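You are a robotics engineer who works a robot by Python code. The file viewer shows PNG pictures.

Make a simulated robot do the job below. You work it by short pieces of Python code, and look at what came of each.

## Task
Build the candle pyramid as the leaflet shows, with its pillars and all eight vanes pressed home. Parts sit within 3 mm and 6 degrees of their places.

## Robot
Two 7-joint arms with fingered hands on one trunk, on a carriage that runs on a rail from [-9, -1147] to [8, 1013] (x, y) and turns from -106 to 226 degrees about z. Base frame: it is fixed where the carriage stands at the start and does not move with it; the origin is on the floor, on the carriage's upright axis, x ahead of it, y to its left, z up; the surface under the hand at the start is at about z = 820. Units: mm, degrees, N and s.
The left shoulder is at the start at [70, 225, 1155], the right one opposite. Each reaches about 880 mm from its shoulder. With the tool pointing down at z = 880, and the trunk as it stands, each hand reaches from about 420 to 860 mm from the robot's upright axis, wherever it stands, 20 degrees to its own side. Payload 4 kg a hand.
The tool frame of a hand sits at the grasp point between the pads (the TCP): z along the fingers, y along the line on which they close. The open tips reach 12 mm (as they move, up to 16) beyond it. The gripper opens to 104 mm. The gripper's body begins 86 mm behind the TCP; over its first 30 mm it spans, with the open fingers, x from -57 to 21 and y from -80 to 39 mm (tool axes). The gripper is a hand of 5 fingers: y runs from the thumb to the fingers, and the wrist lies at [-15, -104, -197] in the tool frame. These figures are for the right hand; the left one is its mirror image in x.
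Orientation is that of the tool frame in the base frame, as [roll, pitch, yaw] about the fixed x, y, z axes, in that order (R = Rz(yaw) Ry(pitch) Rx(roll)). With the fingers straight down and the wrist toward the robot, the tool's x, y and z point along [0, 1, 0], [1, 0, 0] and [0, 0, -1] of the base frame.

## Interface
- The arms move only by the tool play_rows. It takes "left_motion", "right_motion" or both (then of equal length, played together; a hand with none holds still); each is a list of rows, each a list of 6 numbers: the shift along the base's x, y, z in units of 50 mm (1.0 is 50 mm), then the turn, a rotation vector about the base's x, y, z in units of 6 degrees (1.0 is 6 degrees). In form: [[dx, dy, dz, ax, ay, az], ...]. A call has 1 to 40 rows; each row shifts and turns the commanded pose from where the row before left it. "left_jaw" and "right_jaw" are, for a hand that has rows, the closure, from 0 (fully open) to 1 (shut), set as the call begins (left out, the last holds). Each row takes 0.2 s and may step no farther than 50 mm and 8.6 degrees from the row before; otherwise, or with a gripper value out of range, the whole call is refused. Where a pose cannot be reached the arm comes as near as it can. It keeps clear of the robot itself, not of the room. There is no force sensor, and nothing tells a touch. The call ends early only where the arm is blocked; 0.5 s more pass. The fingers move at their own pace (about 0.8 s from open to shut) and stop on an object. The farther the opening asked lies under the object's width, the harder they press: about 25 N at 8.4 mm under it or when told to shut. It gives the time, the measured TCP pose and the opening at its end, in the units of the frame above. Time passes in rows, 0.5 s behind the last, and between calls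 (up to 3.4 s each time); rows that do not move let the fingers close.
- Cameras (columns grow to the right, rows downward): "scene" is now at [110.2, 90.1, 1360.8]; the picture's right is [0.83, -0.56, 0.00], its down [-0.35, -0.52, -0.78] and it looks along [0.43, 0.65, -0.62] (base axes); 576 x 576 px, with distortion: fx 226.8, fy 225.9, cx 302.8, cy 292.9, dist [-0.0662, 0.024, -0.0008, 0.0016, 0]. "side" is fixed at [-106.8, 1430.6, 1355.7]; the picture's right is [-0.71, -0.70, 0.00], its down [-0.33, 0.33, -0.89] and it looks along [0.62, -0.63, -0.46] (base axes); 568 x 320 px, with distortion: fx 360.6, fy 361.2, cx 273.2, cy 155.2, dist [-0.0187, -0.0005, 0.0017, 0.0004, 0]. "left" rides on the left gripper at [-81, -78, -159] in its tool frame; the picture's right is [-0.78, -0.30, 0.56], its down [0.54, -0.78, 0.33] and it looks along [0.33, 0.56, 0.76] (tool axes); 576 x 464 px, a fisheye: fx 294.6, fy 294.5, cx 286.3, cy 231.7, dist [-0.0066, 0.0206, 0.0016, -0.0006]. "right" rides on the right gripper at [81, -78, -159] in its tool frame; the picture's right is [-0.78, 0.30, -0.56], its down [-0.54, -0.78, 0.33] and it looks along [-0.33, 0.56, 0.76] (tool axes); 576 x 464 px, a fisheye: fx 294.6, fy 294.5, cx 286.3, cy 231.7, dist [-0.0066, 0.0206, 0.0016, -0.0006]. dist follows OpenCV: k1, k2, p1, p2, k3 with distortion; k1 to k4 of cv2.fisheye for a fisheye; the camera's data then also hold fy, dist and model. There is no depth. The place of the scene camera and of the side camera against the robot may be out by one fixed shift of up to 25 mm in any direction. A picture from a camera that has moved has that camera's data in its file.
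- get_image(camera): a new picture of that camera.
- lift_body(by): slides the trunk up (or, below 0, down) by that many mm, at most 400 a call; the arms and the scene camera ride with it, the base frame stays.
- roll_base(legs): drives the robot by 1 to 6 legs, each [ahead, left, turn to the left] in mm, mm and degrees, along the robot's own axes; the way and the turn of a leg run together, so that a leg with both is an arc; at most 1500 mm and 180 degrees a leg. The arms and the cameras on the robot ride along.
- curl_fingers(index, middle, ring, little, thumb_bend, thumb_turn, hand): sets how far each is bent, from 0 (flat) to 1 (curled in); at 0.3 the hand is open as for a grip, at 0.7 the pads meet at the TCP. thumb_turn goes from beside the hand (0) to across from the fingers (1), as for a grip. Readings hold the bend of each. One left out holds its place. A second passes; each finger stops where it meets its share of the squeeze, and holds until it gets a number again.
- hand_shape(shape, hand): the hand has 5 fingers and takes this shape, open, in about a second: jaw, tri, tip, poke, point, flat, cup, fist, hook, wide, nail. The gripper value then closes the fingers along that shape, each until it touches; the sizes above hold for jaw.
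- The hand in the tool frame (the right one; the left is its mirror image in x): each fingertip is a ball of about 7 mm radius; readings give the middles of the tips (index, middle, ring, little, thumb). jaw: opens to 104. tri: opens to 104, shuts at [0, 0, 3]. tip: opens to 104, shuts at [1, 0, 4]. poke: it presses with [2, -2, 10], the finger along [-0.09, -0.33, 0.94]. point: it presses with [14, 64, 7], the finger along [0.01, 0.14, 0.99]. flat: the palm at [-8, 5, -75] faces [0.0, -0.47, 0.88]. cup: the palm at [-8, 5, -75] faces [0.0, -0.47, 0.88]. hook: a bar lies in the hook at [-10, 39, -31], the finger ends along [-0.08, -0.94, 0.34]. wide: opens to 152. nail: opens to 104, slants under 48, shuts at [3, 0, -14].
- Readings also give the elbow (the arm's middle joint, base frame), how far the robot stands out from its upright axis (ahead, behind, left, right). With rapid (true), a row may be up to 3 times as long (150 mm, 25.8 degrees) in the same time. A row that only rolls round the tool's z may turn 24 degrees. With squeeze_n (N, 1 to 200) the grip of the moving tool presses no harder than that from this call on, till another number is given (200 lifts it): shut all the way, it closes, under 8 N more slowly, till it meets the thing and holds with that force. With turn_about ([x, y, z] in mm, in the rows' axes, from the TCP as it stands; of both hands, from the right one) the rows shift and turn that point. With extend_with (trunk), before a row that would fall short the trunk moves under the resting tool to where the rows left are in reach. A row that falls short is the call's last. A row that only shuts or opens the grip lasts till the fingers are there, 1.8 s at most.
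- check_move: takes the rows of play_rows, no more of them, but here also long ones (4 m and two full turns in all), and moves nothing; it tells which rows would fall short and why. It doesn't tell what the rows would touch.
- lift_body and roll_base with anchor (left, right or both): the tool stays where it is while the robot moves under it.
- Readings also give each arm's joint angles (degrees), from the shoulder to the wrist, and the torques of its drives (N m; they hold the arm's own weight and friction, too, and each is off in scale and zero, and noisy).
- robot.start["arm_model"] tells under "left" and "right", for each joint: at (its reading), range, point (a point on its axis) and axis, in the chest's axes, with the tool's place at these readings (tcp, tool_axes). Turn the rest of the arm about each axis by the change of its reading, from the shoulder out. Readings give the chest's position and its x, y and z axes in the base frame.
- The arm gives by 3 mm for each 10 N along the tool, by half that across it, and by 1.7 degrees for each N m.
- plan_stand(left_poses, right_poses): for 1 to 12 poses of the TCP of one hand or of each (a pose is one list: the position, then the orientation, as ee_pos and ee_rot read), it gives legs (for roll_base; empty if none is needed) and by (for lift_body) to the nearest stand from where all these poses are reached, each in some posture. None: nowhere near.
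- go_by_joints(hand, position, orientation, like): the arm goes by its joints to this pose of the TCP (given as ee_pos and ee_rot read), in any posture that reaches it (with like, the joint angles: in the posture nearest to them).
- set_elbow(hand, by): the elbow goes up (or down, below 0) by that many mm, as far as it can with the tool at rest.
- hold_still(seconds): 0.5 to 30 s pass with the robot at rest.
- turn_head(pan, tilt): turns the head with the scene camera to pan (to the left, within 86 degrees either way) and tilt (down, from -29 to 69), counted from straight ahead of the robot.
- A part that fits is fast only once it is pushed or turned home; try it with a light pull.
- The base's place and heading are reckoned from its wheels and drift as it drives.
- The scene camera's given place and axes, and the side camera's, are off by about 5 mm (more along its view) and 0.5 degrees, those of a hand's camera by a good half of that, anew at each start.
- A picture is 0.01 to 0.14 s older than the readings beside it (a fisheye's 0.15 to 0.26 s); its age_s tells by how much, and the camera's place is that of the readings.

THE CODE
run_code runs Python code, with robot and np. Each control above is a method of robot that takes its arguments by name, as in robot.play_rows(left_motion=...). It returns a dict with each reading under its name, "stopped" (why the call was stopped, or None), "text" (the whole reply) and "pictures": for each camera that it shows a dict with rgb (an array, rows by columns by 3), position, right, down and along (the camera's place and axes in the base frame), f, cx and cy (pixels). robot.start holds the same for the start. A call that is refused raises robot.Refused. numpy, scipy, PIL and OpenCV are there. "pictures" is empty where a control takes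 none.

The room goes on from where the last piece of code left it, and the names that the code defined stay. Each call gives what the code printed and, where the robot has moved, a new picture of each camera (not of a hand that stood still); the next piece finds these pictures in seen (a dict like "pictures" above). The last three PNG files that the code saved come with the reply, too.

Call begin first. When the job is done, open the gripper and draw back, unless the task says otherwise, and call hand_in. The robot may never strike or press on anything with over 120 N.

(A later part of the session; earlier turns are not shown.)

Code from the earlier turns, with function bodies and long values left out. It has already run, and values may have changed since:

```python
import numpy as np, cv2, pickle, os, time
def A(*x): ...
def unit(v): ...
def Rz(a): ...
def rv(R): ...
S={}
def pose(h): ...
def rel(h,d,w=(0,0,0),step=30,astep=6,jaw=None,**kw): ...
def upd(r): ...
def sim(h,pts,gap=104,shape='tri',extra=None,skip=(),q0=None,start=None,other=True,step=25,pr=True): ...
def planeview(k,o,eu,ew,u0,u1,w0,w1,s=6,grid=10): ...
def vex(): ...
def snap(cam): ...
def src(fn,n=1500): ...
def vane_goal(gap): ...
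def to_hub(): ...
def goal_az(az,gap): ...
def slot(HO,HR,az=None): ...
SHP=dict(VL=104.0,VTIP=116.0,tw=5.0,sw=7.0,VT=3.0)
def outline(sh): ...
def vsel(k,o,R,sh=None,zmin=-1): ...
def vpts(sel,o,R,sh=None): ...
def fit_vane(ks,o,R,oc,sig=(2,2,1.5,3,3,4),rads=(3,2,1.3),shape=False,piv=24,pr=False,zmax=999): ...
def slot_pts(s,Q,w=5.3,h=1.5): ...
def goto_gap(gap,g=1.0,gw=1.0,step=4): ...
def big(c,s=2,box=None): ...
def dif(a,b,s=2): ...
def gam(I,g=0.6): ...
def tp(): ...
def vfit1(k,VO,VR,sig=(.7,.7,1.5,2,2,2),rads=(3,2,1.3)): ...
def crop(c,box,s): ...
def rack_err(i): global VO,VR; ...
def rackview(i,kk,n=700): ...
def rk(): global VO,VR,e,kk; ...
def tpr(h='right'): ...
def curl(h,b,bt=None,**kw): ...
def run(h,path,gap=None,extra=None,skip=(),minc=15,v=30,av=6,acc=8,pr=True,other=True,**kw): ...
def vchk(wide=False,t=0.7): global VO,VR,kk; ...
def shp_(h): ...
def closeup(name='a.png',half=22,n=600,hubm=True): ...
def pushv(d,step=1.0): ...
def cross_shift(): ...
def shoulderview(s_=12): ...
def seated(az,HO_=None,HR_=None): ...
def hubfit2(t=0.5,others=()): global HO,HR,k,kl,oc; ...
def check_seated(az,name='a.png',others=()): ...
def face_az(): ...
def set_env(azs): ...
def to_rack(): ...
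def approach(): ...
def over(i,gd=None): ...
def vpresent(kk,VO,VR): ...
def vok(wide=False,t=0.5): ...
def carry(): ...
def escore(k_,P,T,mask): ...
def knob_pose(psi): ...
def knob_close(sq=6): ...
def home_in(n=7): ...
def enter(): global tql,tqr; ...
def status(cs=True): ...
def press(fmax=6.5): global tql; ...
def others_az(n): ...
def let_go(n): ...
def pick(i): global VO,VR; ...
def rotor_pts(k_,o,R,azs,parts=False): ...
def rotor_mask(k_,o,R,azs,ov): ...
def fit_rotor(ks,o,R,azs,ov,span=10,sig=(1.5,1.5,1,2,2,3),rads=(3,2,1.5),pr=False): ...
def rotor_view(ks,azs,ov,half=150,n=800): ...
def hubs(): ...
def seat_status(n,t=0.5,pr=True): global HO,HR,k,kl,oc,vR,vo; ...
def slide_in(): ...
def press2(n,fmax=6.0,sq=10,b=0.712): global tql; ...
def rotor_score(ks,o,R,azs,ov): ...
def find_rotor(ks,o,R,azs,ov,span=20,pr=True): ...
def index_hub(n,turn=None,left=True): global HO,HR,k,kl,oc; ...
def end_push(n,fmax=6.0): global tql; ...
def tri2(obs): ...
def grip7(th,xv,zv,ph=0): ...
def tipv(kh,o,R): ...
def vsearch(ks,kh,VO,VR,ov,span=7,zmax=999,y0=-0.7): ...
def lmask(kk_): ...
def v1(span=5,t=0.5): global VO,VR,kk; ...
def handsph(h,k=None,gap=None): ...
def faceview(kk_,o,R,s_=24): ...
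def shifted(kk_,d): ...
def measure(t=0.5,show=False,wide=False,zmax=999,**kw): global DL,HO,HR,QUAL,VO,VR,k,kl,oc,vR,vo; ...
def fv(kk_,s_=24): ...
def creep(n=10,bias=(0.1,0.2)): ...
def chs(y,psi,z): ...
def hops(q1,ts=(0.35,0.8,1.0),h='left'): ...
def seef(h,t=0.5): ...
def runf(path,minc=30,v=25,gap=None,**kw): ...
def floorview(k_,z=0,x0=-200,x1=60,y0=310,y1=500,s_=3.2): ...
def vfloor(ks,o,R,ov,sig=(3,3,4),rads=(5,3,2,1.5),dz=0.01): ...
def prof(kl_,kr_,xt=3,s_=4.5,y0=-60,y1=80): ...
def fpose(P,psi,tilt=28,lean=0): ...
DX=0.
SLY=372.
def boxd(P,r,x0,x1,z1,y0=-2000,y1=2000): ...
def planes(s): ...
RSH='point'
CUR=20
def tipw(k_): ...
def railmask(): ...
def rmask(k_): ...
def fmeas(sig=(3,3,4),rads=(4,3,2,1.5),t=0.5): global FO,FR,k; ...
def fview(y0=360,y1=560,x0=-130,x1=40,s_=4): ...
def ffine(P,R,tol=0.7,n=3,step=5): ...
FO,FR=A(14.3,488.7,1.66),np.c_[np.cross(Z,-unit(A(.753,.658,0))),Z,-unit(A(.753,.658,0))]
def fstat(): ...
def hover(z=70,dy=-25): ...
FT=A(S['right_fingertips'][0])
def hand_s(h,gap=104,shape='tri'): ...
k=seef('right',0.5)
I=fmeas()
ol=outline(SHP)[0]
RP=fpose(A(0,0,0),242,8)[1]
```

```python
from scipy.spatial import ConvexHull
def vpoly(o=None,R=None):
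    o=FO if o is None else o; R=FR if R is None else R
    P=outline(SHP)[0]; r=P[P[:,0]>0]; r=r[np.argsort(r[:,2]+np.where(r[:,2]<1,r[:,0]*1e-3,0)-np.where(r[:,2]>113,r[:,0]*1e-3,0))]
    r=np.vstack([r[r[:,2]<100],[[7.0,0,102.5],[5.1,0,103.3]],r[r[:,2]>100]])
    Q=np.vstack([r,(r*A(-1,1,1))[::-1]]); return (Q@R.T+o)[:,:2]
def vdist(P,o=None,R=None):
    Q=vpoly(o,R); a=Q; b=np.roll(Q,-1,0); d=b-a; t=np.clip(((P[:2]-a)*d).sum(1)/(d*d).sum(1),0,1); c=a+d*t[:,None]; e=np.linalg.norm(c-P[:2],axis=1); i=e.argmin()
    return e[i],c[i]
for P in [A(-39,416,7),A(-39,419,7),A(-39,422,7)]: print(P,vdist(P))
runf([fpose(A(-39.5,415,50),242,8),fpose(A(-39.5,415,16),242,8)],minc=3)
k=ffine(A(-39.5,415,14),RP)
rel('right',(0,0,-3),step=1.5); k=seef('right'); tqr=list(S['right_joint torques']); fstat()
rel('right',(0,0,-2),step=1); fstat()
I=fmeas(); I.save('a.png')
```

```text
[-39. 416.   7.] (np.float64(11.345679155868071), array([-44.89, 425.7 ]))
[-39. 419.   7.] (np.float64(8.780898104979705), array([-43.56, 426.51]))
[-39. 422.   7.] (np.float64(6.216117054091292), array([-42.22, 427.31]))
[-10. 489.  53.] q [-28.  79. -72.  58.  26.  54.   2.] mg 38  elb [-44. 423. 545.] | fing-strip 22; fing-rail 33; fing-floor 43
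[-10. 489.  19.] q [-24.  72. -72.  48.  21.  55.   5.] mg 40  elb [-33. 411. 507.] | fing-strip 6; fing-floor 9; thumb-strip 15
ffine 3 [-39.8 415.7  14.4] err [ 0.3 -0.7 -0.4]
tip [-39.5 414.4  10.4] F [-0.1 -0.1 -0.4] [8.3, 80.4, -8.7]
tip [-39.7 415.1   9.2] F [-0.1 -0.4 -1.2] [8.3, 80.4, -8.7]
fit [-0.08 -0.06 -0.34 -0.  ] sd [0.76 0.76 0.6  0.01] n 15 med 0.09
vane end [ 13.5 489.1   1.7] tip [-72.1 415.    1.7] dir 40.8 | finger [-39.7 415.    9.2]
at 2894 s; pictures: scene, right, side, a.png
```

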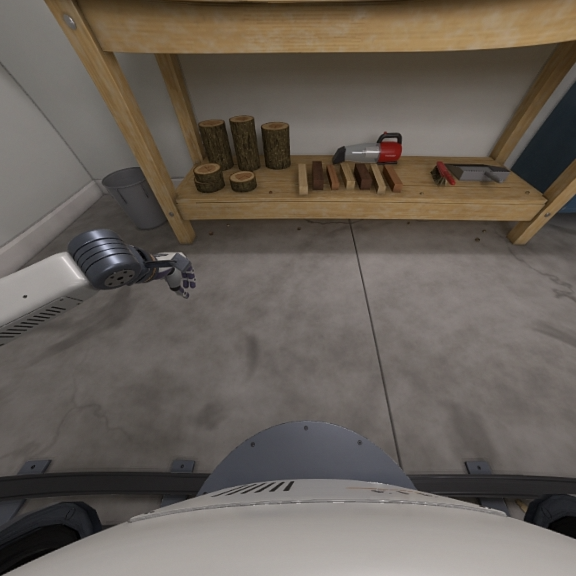

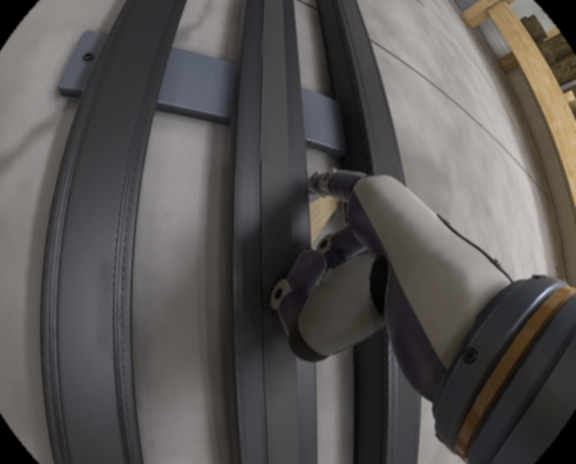

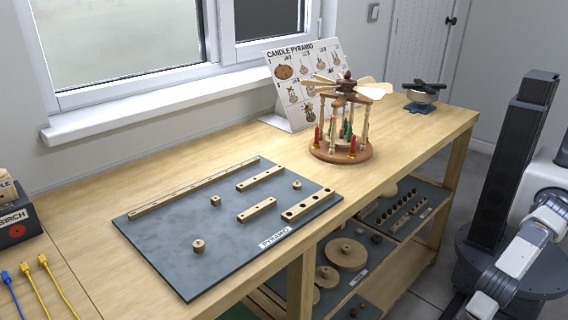

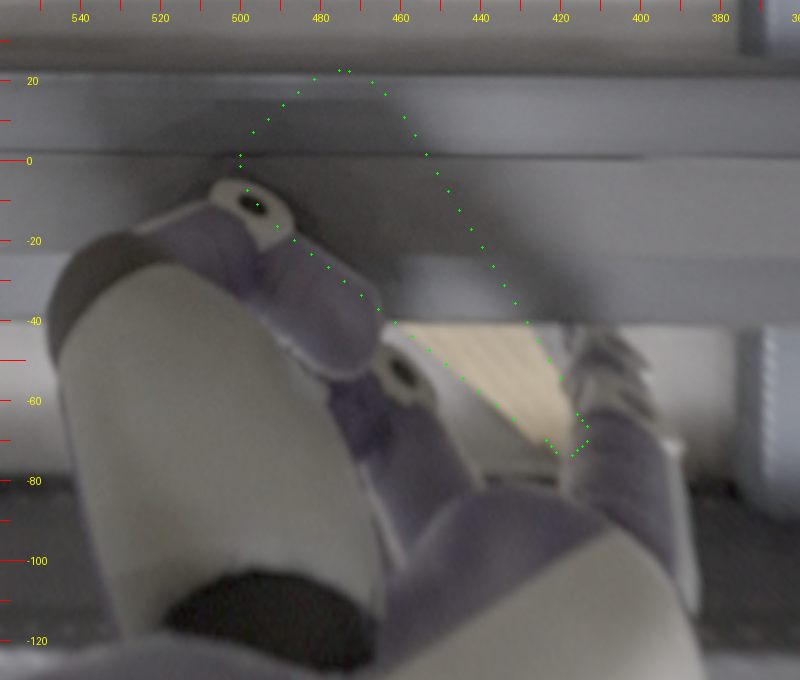

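```python
for i in range(6):
    rel('right',(0,0,-0.6),step=1); t_,F_=fstat()
    if t_[2]<6.9 or F_[2]<-3: break
```

```text
tip [-39.6 415.4   7.9] F [-0.1 -0.3 -1. ] [8.3, 80.4, -8.7]
tip [-39.6 415.3   7.9] F [-0.1 -0.2 -0.9] [8.3, 80.4, -8.7]
tip [-39.1 415.3   7. ] F [-0.2 -0.1 -0.9] [8.3, 80.4, -8.7]
tip [-37.2 416.4   4.9] F [ 0.4  0.8 -1.9] [9.1, 77.5, -6.6]
at 2898 s; pictures: scene, side
```

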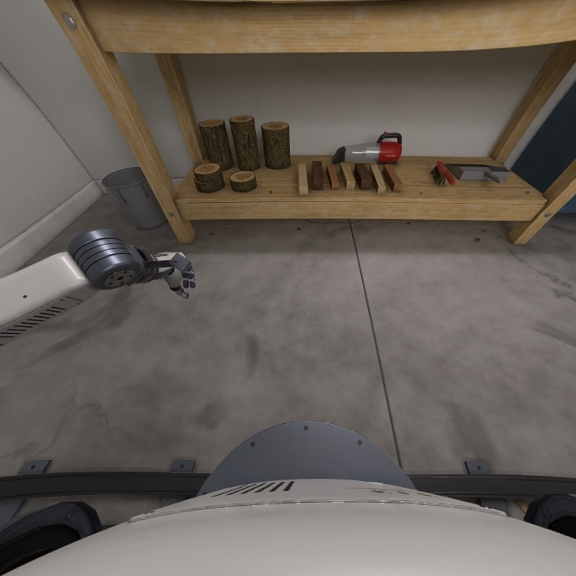

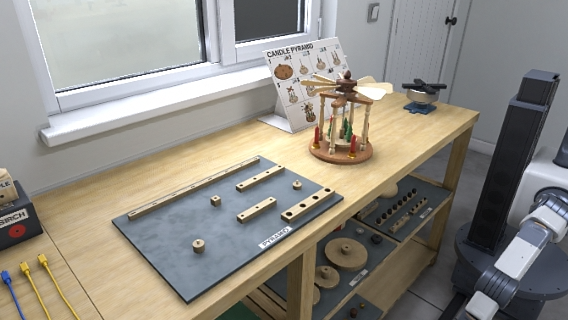

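```python
rel('right',(0,0,0.8),step=1); fstat()
rel('right',(-1,6,0),step=1.5); fstat()
rel('right',(-5,4,0),step=1.2); fstat()
I=fmeas(sig=(3,3,5),rads=(6,4,2,1.5)); I.save('a.png')
```

```text
tip [-39.4 415.7   6.7] F [-0.  -0.1 -0.3] [9.1, 80.1, -9.0]
tip [-39.8 419.5   7.2] F [-0.1  0.2  0.1] [9.1, 80.1, -9.0]
tip [-44.9 424.6   7.6] F [-0.4  0.2 -0.6] [9.1, 80.1, -9.0]
fit [-0.81  0.72 -2.56  0.  ] sd [2.04 2.27 1.62 0.01] n 6 med 0.12
vane end [ 15.  487.    1.7] tip [-73.9 416.9   1.7] dir 38.3 | finger [-44.8 424.7   7.6]
at 2903 s; pictures: scene, right, side, a.png
```

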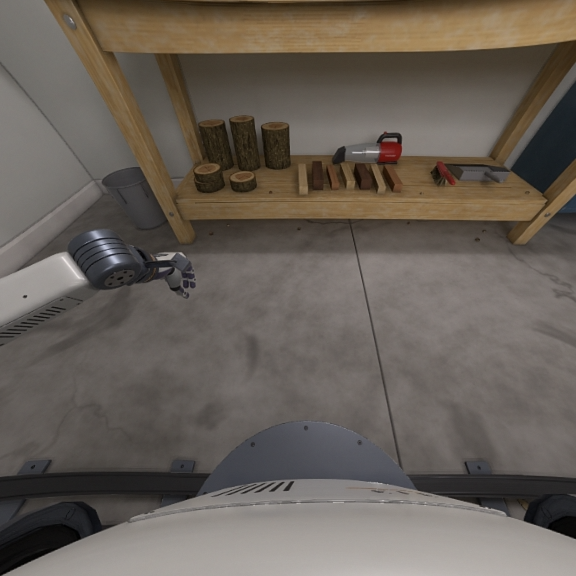

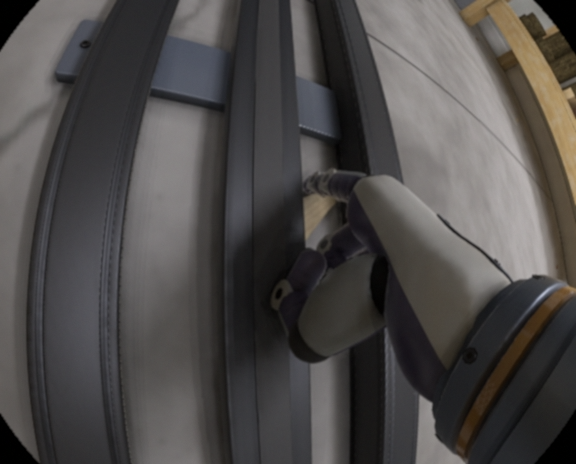

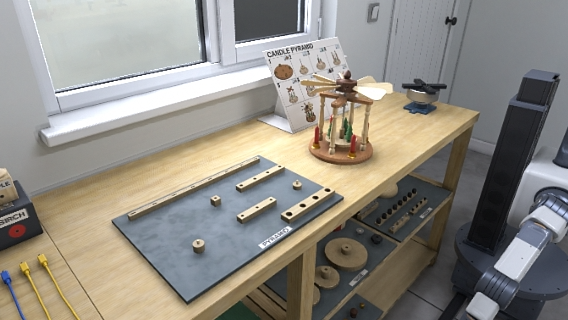

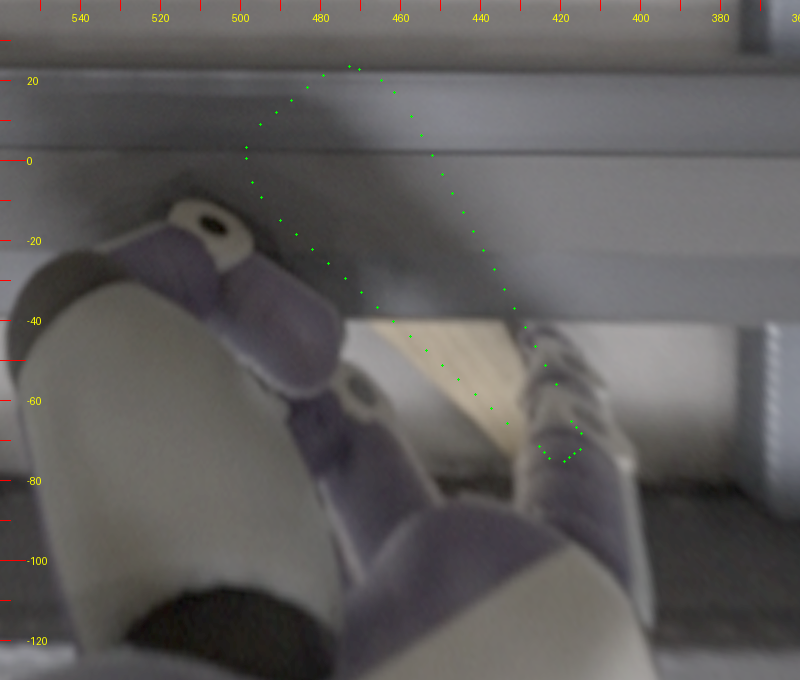

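```python
def fsearch(k_,o,R,ov,dxy=8,da=10):
    """coarse search on wood colour, then edge fit"""
    I=np.asarray(planeview(k_,A(0,0,2.8),A(0,-1,0),A(1,0,0),-620,-340,-130,40,2,0)).astype(float)
    wood=((I[...,0]-I[...,2])>22)&(I[...,0]>70); flo=(np.abs(I[...,0]-I[...,2])<14)&(I[...,0]>85)
    X=40-(np.arange(I.shape[0])+0.5)/2; cam_=A(k_['position']); xs=cam_[0]+(-24-cam_[0])*(cam_[2]-2.8)/(cam_[2]-26) if cam_[0]>-24 else -24
    W=(wood*1.0-flo*1.0)*((X<xs-1)&(X>-78))[:,None]
    import cv2
    best=[]; c=o+R[:,2]*85
    for a in np.arange(-da,da+0.1,1.5):
        Q=Rz(a)@R; P=vpoly(c-Q[:,2]*85,Q); M=np.zeros(W.shape,np.uint8)
        cv2.fillPoly(M,[np.round(np.c_[(620-P[:,1])*2-0.5,(40-P[:,0])*2-0.5]*16).astype(np.int32)],1,shift=4)
        n=2*dxy; C=cv2.matchTemplate(np.pad(W,n).astype(np.float32),M.astype(np.float32),cv2.TM_CCORR); i,j=np.unravel_index(C.argmax(),C.shape)
        best.append((C.max(),a,-(i-n)/2,-(j-n)/2))
    s_,a,dx,dy=max(best); Q=Rz(a)@R; print('search',s_,wood.sum(),a,dx,dy)
    return c+A(dx,dy,0)-Q[:,2]*85,Q
def flook(dxy=8,da=10,**kw):
    global k,FO,FR
    k=seef('right',0.5); FO,FR=fsearch(k,FO,FR,None,dxy,da); ov=np.vstack([railmask(),rmask(k)])
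    FO,FR=vfloor([k],FO,FR,ov,sig=(1.5,1.5,2),rads=(2,1.5))
    print('vane end',np.round(FO,1),'tip',np.round(FO+FR[:,2]*113.2,1),'dir %.1f'%np.degrees(np.arctan2(-FR[1,2],-FR[0,2])),'minx %.1f'%vpoly()[:,0].min())
    return fview(**kw)
rel('right',(2,-3,0),step=1.5); hover(80,-12)
I=flook(); I.save('a.png')
```

```text
search 3696.0 3773 0.5 -3.5 2.5
fit [ 1.36  1.09 -1.08 -0.  ] sd [0.45 0.39 0.63 0.01] n 25 med 0.13
vane end [ 13.3 490.    1.7] tip [-76.2 420.8   1.7] dir 37.7 minx -77.8
at 2908 s; pictures: scene, right, side, a.png
```

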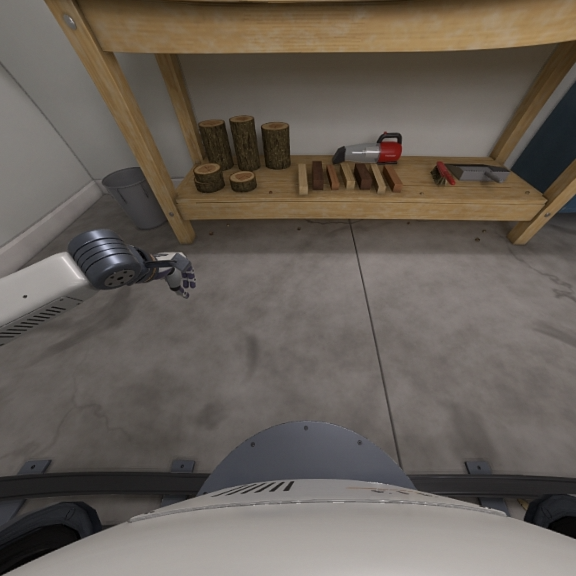

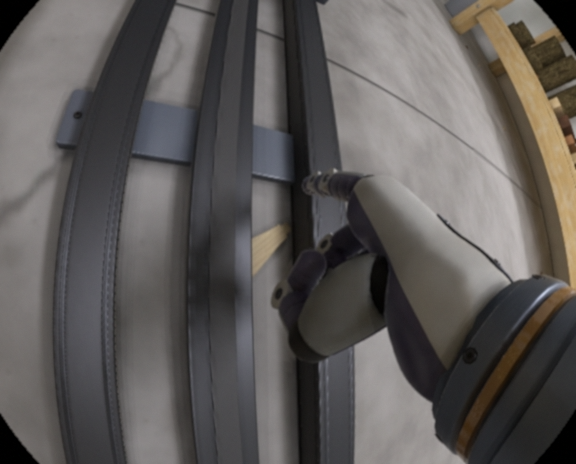

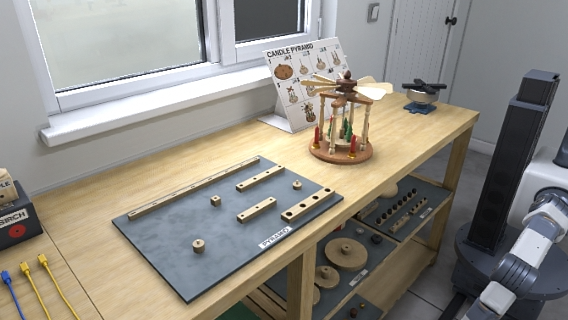

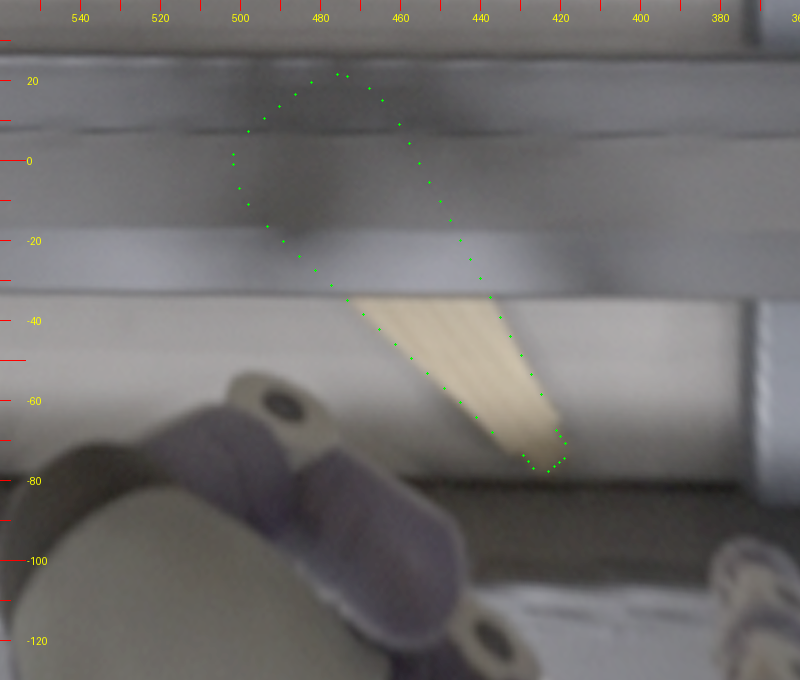

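```python
def edge_start(x,side=-1,d=8.5):
    """finger place at this x, d mm off the vane's edge (side -1: the -y edge)"""
    Q=vpoly(); c=Q.mean(0); ys=np.arange(340,620,0.25); dd=np.array([vdist(A(x,y,0))[0] for y in ys]); ok=np.where(dd<d)[0]
    y=ys[ok[0]] if side<0 else ys[ok[-1]]; c=vdist(A(x,y,0))[1]; return A(x,y,0),unit(np.r_[c-A(x,y),0])
def land(P,R=None,z=7.3,psi=242,tilt=8):
    global k,tqr
    R=RP if R is None else R
    runf([(A(P[0],P[1],50)-R@FT,R),(A(P[0],P[1],16)-R@FT,R)],minc=2.5,pr=False)
    k=ffine(A(P[0],P[1],13),R,n=2); t_=tipw(k)
    rel('right',(0,0,9-t_[2]),step=1.5); k=seef('right'); tqr=list(S['right_joint torques']); t_=tipw(k)
    for i in range(4):
        if t_[2]<z+0.35: break
        rel('right',(0,0,-min(1.2,max(0.5,(t_[2]-z)*0.7))),step=1); t_,F_=fstat()
    return t_
def slide(P,z=7.2,step=1.2):
    k_=seef('right',0); t_=tipw(k_); d=A(P[0],P[1],z)-t_; d[2]=np.clip(d[2]*0.7,-0.7,0.7); rel('right',d,step=step); return fstat()
P0,n0=edge_start(-38.5); print(P0,n0)
land(P0)
slide(P0+n0*3.5)
slide(P0+n0*3.5+A(-6,5,0))
k=seef('right',0.5); fview().save('b.png')
rel('right',(2,-3,0),step=1.5); hover(80,-18)
I=flook(); I.save('a.png')
```

```text
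[-38.5  425.75   0.  ] [-0.47  0.88  0.  ]
ffine 2 [-38.2 426.8  13.1] err [-0.3 -1.  -0.1]
tip [-39.  425.4   7.6] F [-0.2 -0.1 -0.7] [9.1, 80.1, -9.0]
tip [-40.1 429.2   7.5] F [0.  0.2 0.4] [9.1, 80.1, -9.0]
tip [-46.5 433.8   8.4] F [0.  0.5 0.6] [9.3, 80.6, -9.2]
search 4865.0 4883 9.5 -6.5 6.5
fit [ 1.44  1.13  0.58 -0.  ] sd [0.56 0.72 0.47 0.01] n 26 med 0.27
vane end [ -1.8 508.6   1.7] tip [-77.9 424.7   1.7] dir 47.8 minx -79.8
at 2924 s; pictures: scene, right, side, b.png, a.png
```

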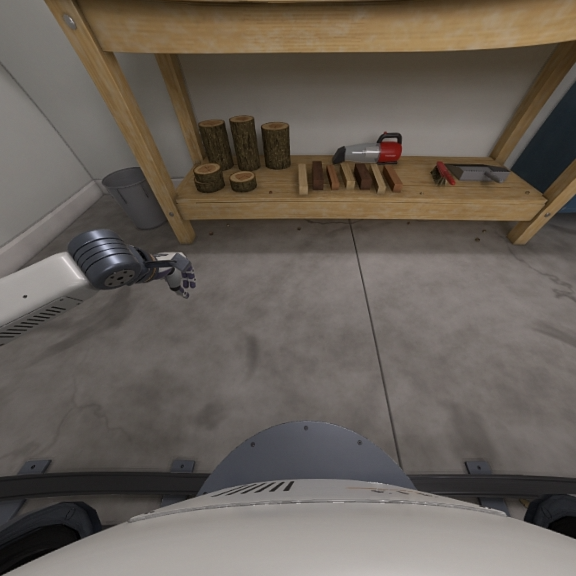

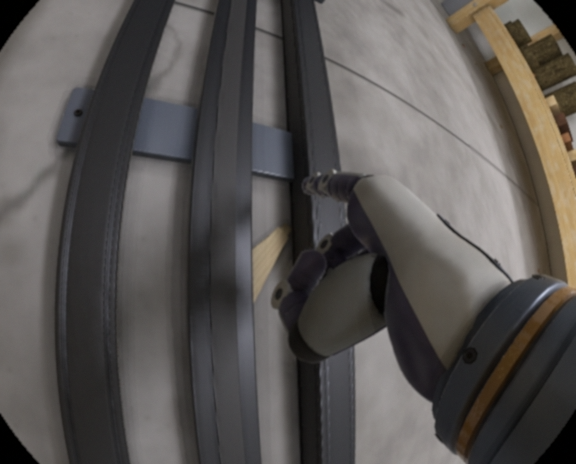

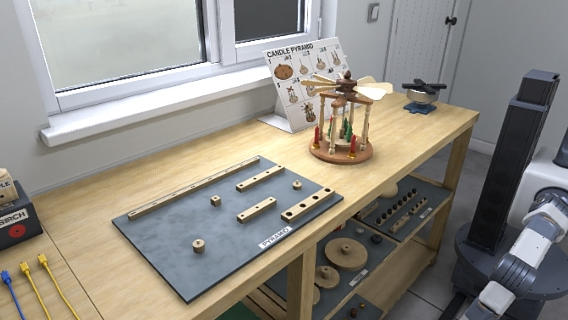

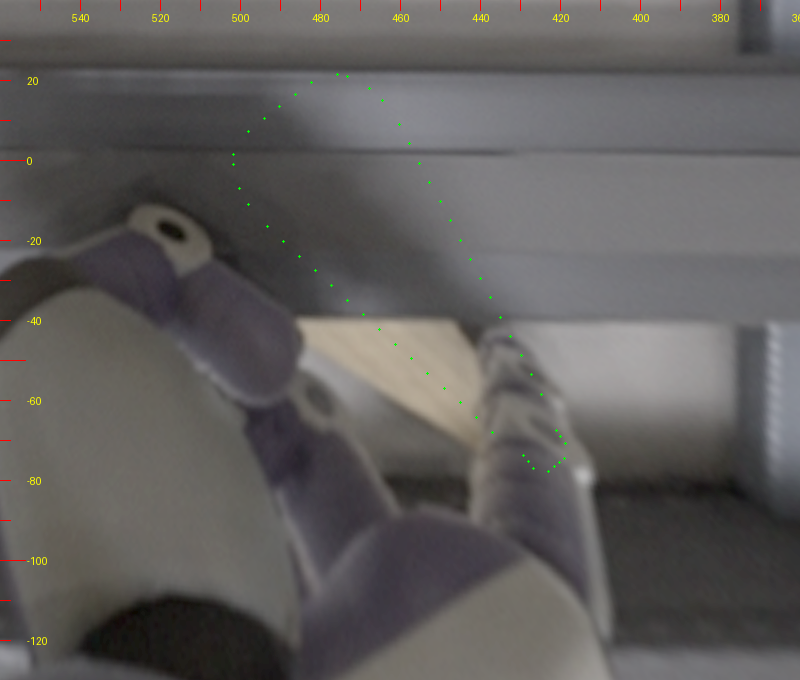

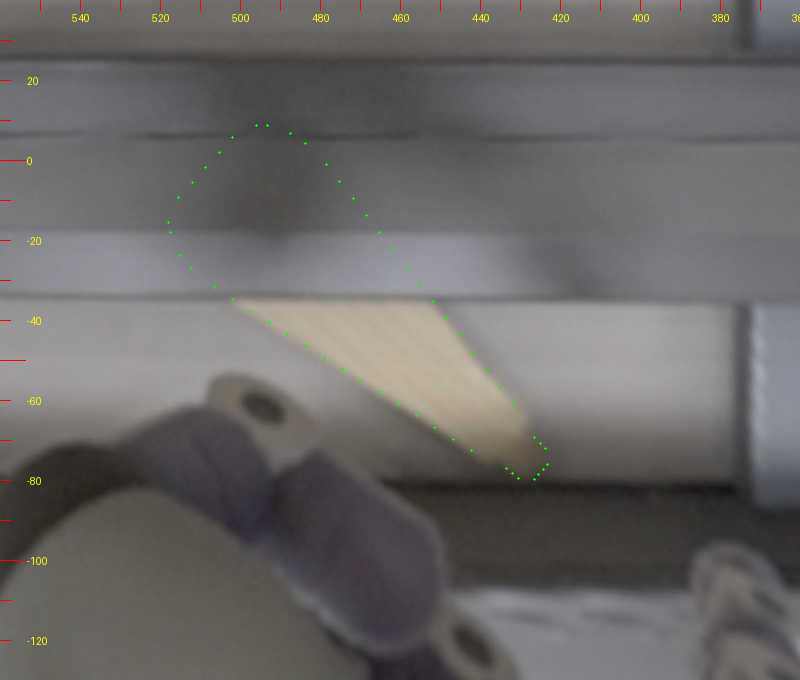

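```python
def swing(deg,x=-38.5,inward=0.06):
    Q=vpoly(); piv=np.r_[Q[Q[:,0].argmin()],0]
    P0,n0=edge_start(x); print('start',P0,n0,'pivot',np.round(piv,1))
    land(P0); P1=P0+n0*3.0; slide(P1)
    n=int(np.ceil(deg/6))
    for i in range(1,n+1):
        a=deg*i/n; slide(piv+Rz(a)@(P1-piv)*(1-inward*np.radians(a)))
    t_=tipw(seef('right',0)); b=-(Rz(deg)@n0)*3; rel('right',b,step=1.5)
    return piv
def guess(piv,deg):
    global FO,FR
    FO=A(piv[0],piv[1],FO[2])+Rz(deg)@(FO-A(piv[0],piv[1],FO[2])); FR=Rz(deg)@FR
piv=swing(15); guess(piv,15); hover(80,-20)
I=flook(); I.save('a.png')
```

```text
start [-38.5 438.5   0. ] [-0.61  0.79  0.  ] pivot [-79.8 426.5   0. ]
ffine 2 [-38.8 440.   14. ] err [ 0.3 -1.5 -1. ]
tip [-39.  439.2   7.5] F [-0.3 -0.1 -0.4] [8.8, 80.0, -8.3]
tip [-41.  441.2   7.6] F [-0.4  0.1 -0.3] [8.8, 80.0, -8.3]
tip [-41.2 443.9   8.1] F [-0.2  0.3  0.6] [8.8, 80.0, -8.3]
tip [-43.4 447.4   7.1] F [ 0.   0.3 -0.8] [9.0, 79.5, -8.1]
tip [-46.2 450.5   6.4] F [-0.2  0.3  0.1] [9.0, 79.5, -8.1]
search 8724.0 8989 2.0 1.0 4.0
fit [ 0.02  0.22 -0.87 -0.  ] sd [0.23 0.37 0.31 0.01] n 36 med 0.19
vane end [-26.3 531.    1.7] tip [-76.1 429.3   1.7] dir 63.9 minx -79.3
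at 2942 s; pictures: scene, right, side, a.png
```

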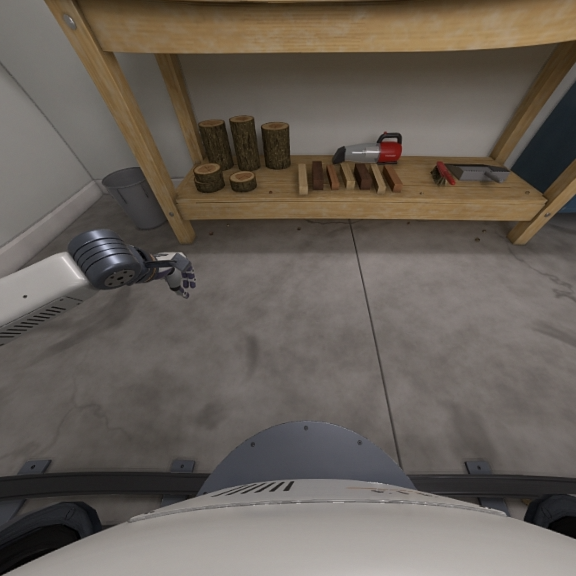

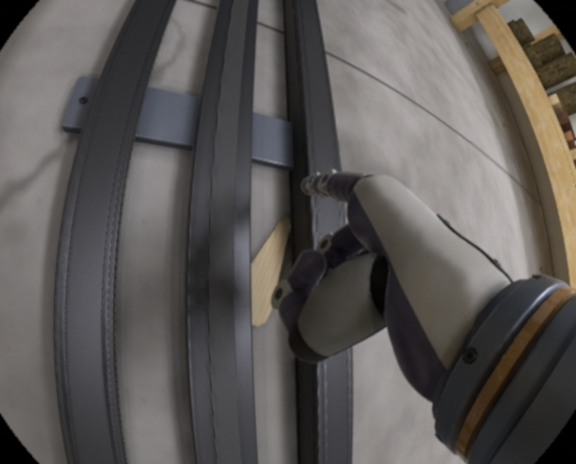

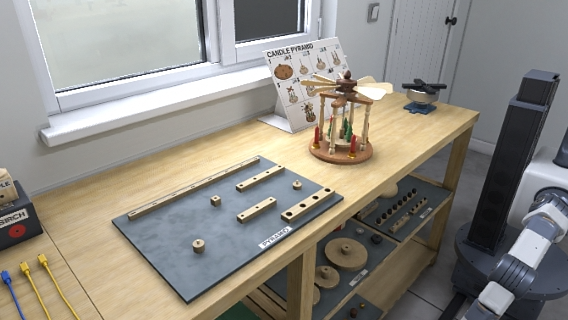

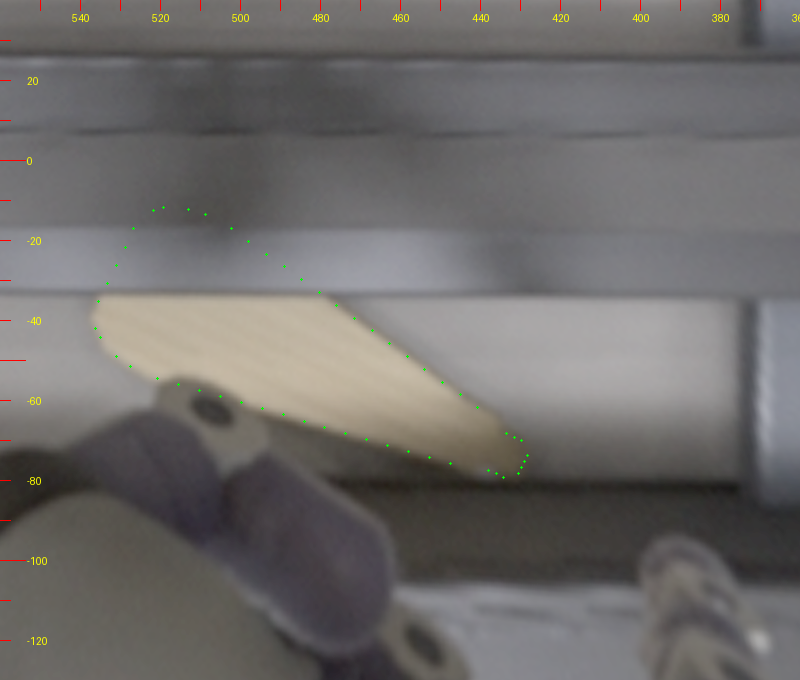

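```python
piv=swing(12.5,x=-38,inward=0.02); guess(piv,12.5); hover(90,-20)
I=flook(y0=360,y1=580); I.save('a.png')
```

```text
start [-38. 459.   0.] [-0.81  0.59  0.  ] pivot [-79.3 434.2   0. ]
ffine 2 [-39.2 459.5  13. ] err [ 1.2 -0.5  0. ]
tip [-37.7 458.6   8.8] F [-0.  -0.3 -1. ] [9.0, 79.5, -8.1]
tip [-37.7 459.4   7.8] F [-0.3  0.2 -0.4] [9.0, 79.5, -8.1]
tip [-37.9 459.9   7.8] F [-0.1  0.  -0.2] [9.0, 79.5, -8.1]
tip [-37.8 460.    7.8] F [-0.1 -0.1 -0.5] [9.0, 79.5, -8.1]
tip [-41.  461.2   6.9] F [-0.2  0.  -0.7] [7.5, 79.6, -8.0]
tip [-41.8 462.8   7. ] F [-0.3 -0.1 -1. ] [9.0, 79.1, -8.3]
tip [-43.1 466.    7.8] F [-0.5  1.  -0.7] [9.2, 77.0, -7.1]
tip [-49.3 461.3  10. ] F [-0.4  0.3 -0.5] [10.2, 81.8, -9.3]
search 9816.0 9940 -4.0 3.0 0.0
fit [-0.67 -0.39 -0.58 -0.  ] sd [0.2  0.26 0.34 0.01] n 42 med 0.26
vane end [-39.7 537.9   1.7] tip [-75.  430.4   1.7] dir 71.8 minx -78.9
at 2965 s; pictures: scene, right, side, a.png
```

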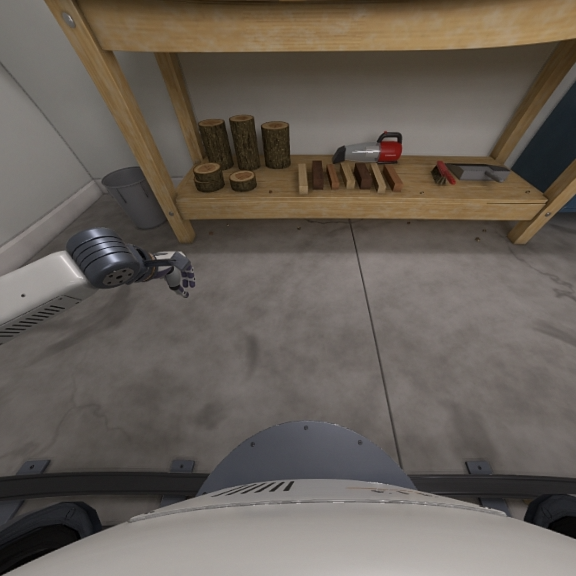

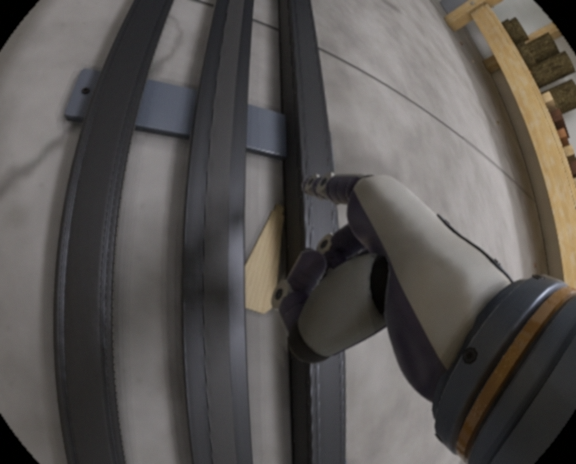

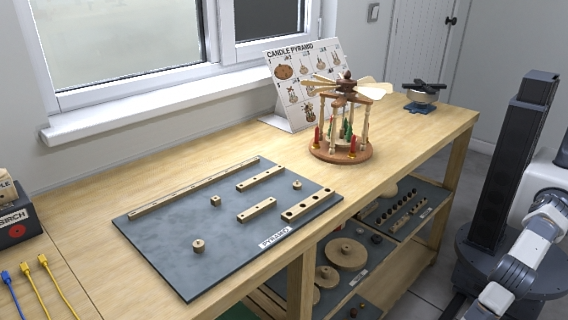

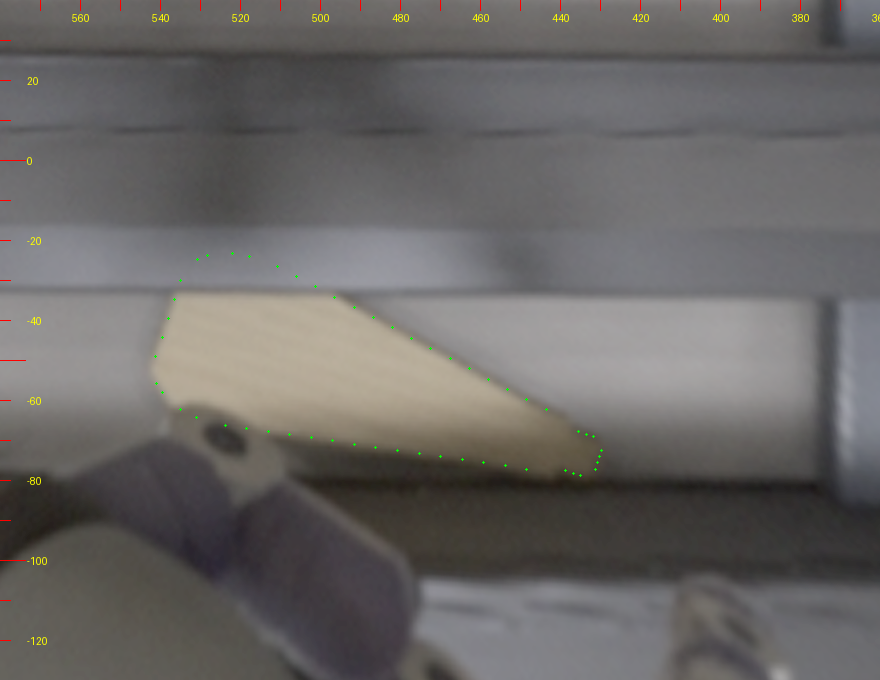

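```python
rel('right',(0,0,25),step=12)
r=upd(robot.roll_base(legs=[[0,-110,0]])); print(r['stopped'],S['robot x, y, heading'],S['chest position'])
runf([fpose(A(-52,450,90),242,8)],minc=10)
I=flook(y0=360,y1=580); I.save('a.png')
q,w=sim('right',[fpose(A(-45,552,50),242,8),fpose(A(-45,552,7),242,8),fpose(A(-53,490,7),242,8)],gap=S['right_finger_gap'],shape='tri')
```

```text
None [-1.4, -20.7, -179.5] [-1.0, -22.2, 617.3]
[-22. 524.  93.] q [-33.  92. -72.  86.  42.  43. -14.] mg 33  elb [-79. 542. 608.] | fing-rail 48; fing-strip 63; fing-floor 83
search 10914.0 11256 0.5 1.5 1.0
fit [-0.77 -0.52 -0.73 -0.  ] sd [0.19 0.25 0.32 0.01] n 41 med 0.22
vane end [-38.7 538.3   1.7] tip [-74.4 430.9   1.7] dir 71.6 minx -78.3
[-15. 626.  53.] q [-27.  77. -70.  49.  21.  59.   6.] mg 34  elb [-39. 531. 530.] | fing-strip 25; fing-rail 28; fing-floor 43
[-15. 626.  10.] q [-20.  67. -71.  34.  14.  62.  11.] mg 32  elb [-29. 508. 474.] | fing-floor 0; thumb-strip 6; fing-strip 8
[-23. 564.  10.] q [-26.  75. -68.  59.  21.  47.   3.] mg 40  elb [-36. 527. 518.] | fing-floor 0; fing-rail 6; thumb-strip 6
at 2970 s; pictures: scene, right, left, side, a.png
```

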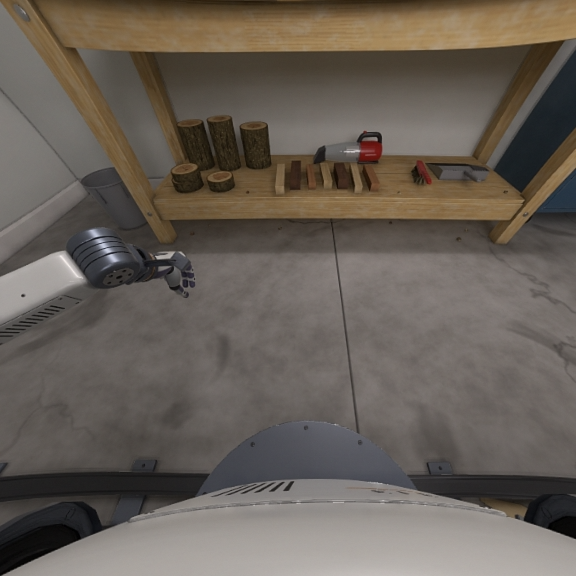

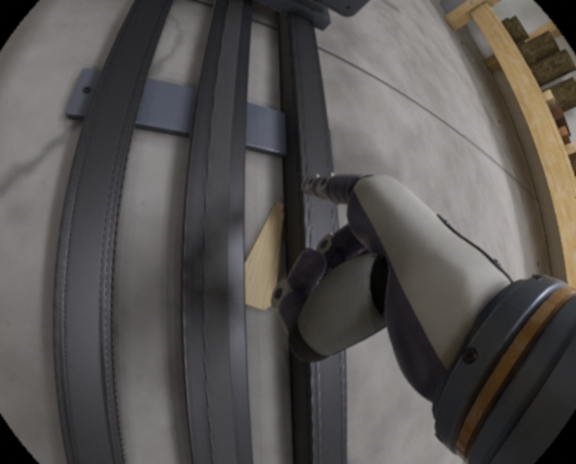

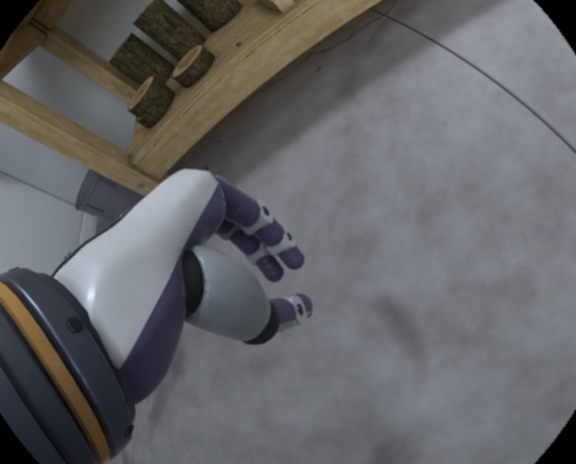

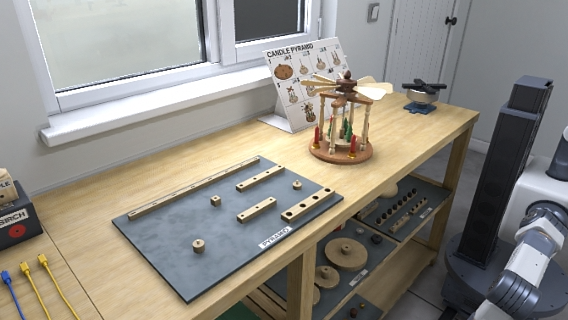

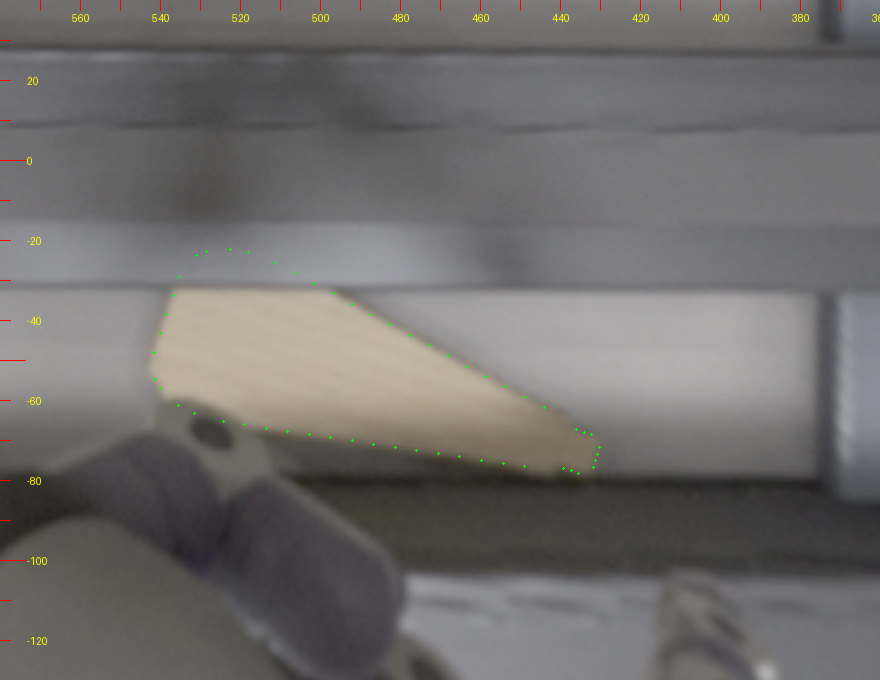

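```python
land(A(-47,552,0))
for P in [(-47.5,546),(-48.5,540),(-49.5,534),(-50.5,528),(-51.5,522)]: slide(A(*P,0),step=1.5)
rel('right',(0,3,0),step=1.5); 
FO=FO+A(-4,-24,0); hover(90,-85)
I=flook(y0=360,y1=580); I.save('a.png')
```

```text
ffine 1 [-46.9 551.8  12.9] err [-0.1  0.2  0.1]
tip [-45.3 551.7   7.1] F [-0.1 -0.1 -0.3] [8.5, 78.6, -7.9]
tip [-48.1 546.3   8.3] F [-0.2 -0.4 -1.5] [8.5, 78.6, -7.9]
tip [-49.4 540.2   7.5] F [-0.5 -0.6 -2. ] [8.5, 78.6, -7.9]
tip [-51.3 532.2   8.7] F [-0.4 -0.6 -2.8] [7.2, 81.3, -9.8]
tip [-47.  529.7   7. ] F [-0.1 -0.6 -1.1] [8.9, 78.9, -7.7]
tip [-52.1 522.9   6.8] F [ 0.2 -1.1 -4. ] [9.4, 78.0, -6.9]
search 12088.0 12181 6.5 4.0 -4.0
fit [-0.57 -0.61  0.01 -0.  ] sd [0.23 0.26 0.37 0.01] n 43 med 0.38
vane end [-48.6 512.2   1.7] tip [-71.9 401.5   1.7] dir 78.1 minx -76.5
at 2991 s; pictures: scene, right, side, a.png
```

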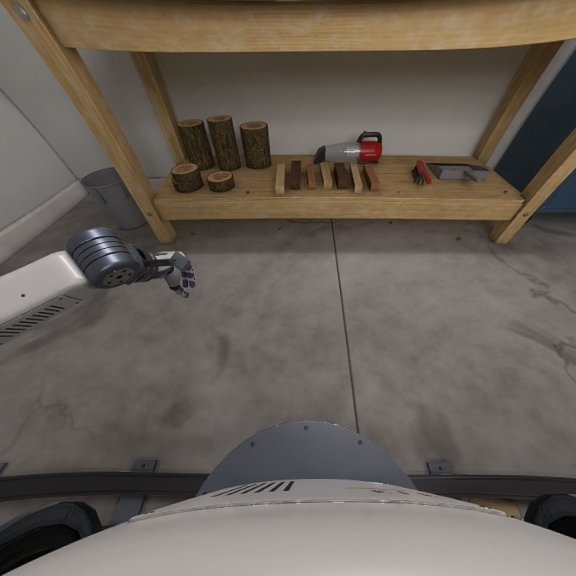

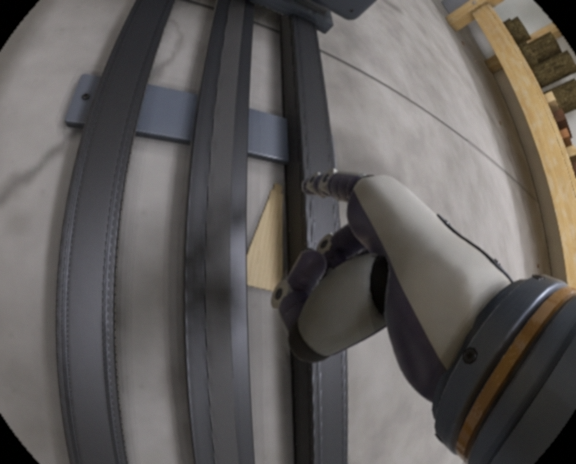

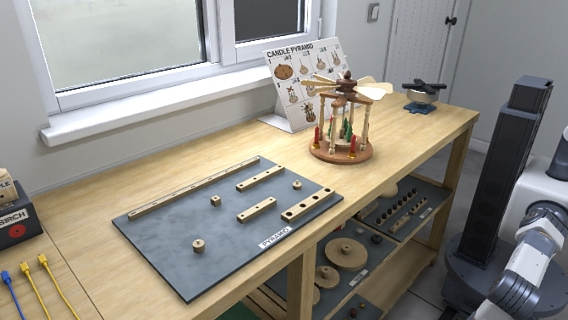

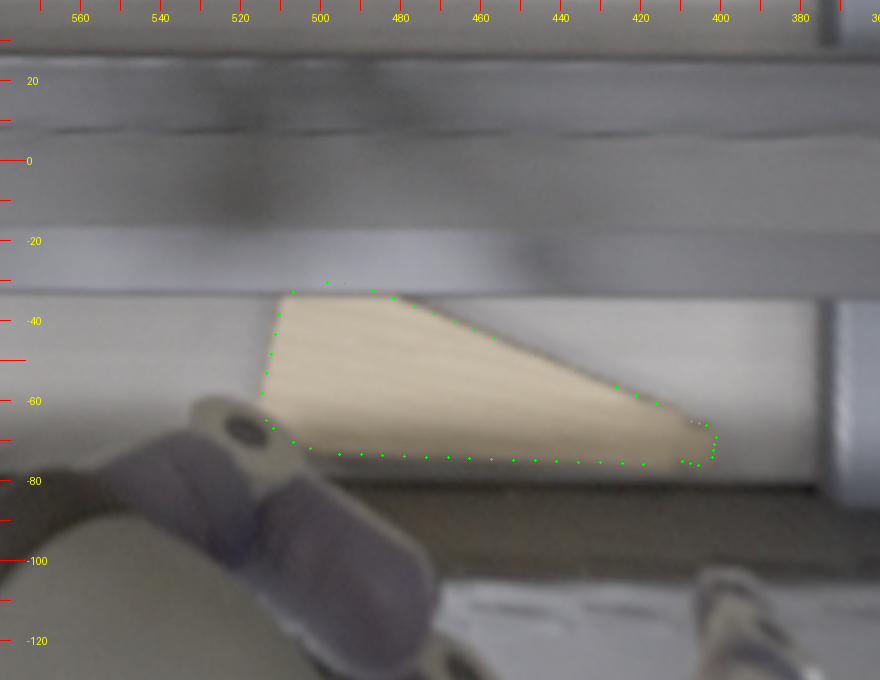

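```python
for psi,tl in [(242,8),(232,8),(232,14),(242,16),(225,12)]:
    print(psi,tl); q,w=sim('right',[fpose(A(-62,524,50),psi,tl),fpose(A(-62,524,7),psi,tl),fpose(A(-61,494,7),psi,tl)],gap=S['right_finger_gap'],shape='tri')
```

```text
242 8
[-32. 598.  53.] q [-29.  81. -66.  60.  22.  52.   5.] mg 31  elb [-47. 536. 550.] | fing-rail 12; fing-strip 38; fing-floor 43
[-32. 598.  10.] q [-24.  72. -67.  48.  14.  53.  10.] mg 39  elb [-33. 520. 501.] | fing-floor 0; fing-rail 1; thumb-strip 6
[-31. 568.  10.] q [-27.  74. -65.  58.  18.  47.   6.] mg 39  elb [-35. 526. 517.] | fing-floor 0; fing-rail 1; thumb-strip 6
232 8
[-20. 592.  53.] q [-32.  81. -68.  62.  33.  51.   4.] mg 31  elb [-43. 536. 552.] | fing-rail 12; fing-strip 38; fing-floor 43
[-20. 592.  10.] q [-26.  72. -68.  51.  26.  52.  10.] mg 37  elb [-28. 521. 505.] | fing-floor 0; thumb-strip 6; fing-rail 9
[-19. 562.  10.] q [-29.  74. -67.  60.  30.  46.   5.] mg 37  elb [-29. 526. 519.] | fing-floor 0; thumb-strip 6; fing-rail 9
232 14
[-20. 592.  61.] q [-33.  85. -68.  71.  37.  42.   1.] mg 31  elb [-57. 541. 576.] | fing-rail 12; fing-strip 38; fing-floor 43
[-20. 592.  18.] q [-28.  77. -67.  61.  28.  41.   7.] mg 35  elb [-38. 531. 533.] | fing-floor 0; fing-rail 10; thumb-strip 16
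[-19. 562.  18.] q [-31.  79. -65.  69.  33.  36.   1.] mg 35  elb [-40. 534. 542.] | fing-floor 0; fing-rail 10; thumb-strip 16
242 16
[-33. 597.  64.] q [-32.  87. -66.  72.  27.  38.   1.] mg 31  elb [-64. 542. 583.] | fing-rail 12; fing-strip 38; fing-floor 43
[-33. 597.  21.] q [-27.  79. -65.  63.  17.  38.   8.] mg 36  elb [-45. 533. 539.] | fing-floor 0; fing-rail 5; thumb-strip 19
[-32. 567.  21.] q [-30.  80. -64.  71.  22.  32.   3.] mg 36  elb [-47. 536. 549.] | fing-floor 0; fing-rail 6; thumb-strip 19
225 12
[-12. 586.  58.] q [-34.  84. -69.  70.  44.  45.   2.] mg 31  elb [-51. 539. 569.] | fing-rail 12; fing-strip 38; fing-floor 43
[-12. 586.  15.] q [-29.  76. -69.  60.  36.  44.   7.] mg 34  elb [-32. 528. 526.] | fing-floor -0; fing-rail 10; fing-strip 13
[-11. 556.  15.] q [-32.  77. -67.  68.  41.  40.   1.] mg 34  elb [-34. 531. 536.] | fing-floor 0; fing-rail 10; fing-strip 12
at 2991 s; pictures: none, as the robot has not moved
```

```python
RP2=fpose(A(0,0,0),234,12)[1]
runf([(A(-61,526,60)-RP2@FT,RP2)],minc=8,pr=False)
land(A(-61,526,0),RP2,z=7.6)
for P in [(-61,519),(-61,513),(-61,507),(-61,502)]: slide(A(*P,0),z=7.6,step=1.5)
rel('right',(0,3,0),step=1.5); 
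FO=FO+A(-1,-19,0); hover(90,-70)
I=flook(y0=360,y1=580); I.save('a.png')
```

```text
ffine 2 [-60.6 526.9  14.4] err [-0.4 -0.9 -1.4]
tip [-61.5 525.6   8.2] F [0.2 0.1 0.5] [8.8, 79.4, -8.6]
tip [-61.6 525.8   7.5] F [ 0.2 -0.   0.3] [8.8, 79.4, -8.6]
tip [-60.9 519.4   7.7] F [ 0.2 -0.2 -0.4] [8.8, 79.4, -8.6]
tip [-60.5 513.1   7.1] F [ 0.1 -0.4 -0.4] [8.8, 79.4, -8.6]
tip [-61.7 507.8   8.2] F [-0.1 -0.5 -1.7] [8.8, 79.4, -8.6]
tip [-60.7 500.1   7.2] F [ 0.3 -0.3 -0.7] [8.9, 79.5, -8.0]
search 12493.0 12590 3.5 2.5 0.0
fit [-0.4   0.12  0.32 -0.  ] sd [0.2  0.25 0.29 0.01] n 50 med 0.43
vane end [-53.  494.3   1.7] tip [-68.9 382.2   1.7] dir 81.9 minx -76.8
at 3013 s; pictures: scene, right, side, a.png
```

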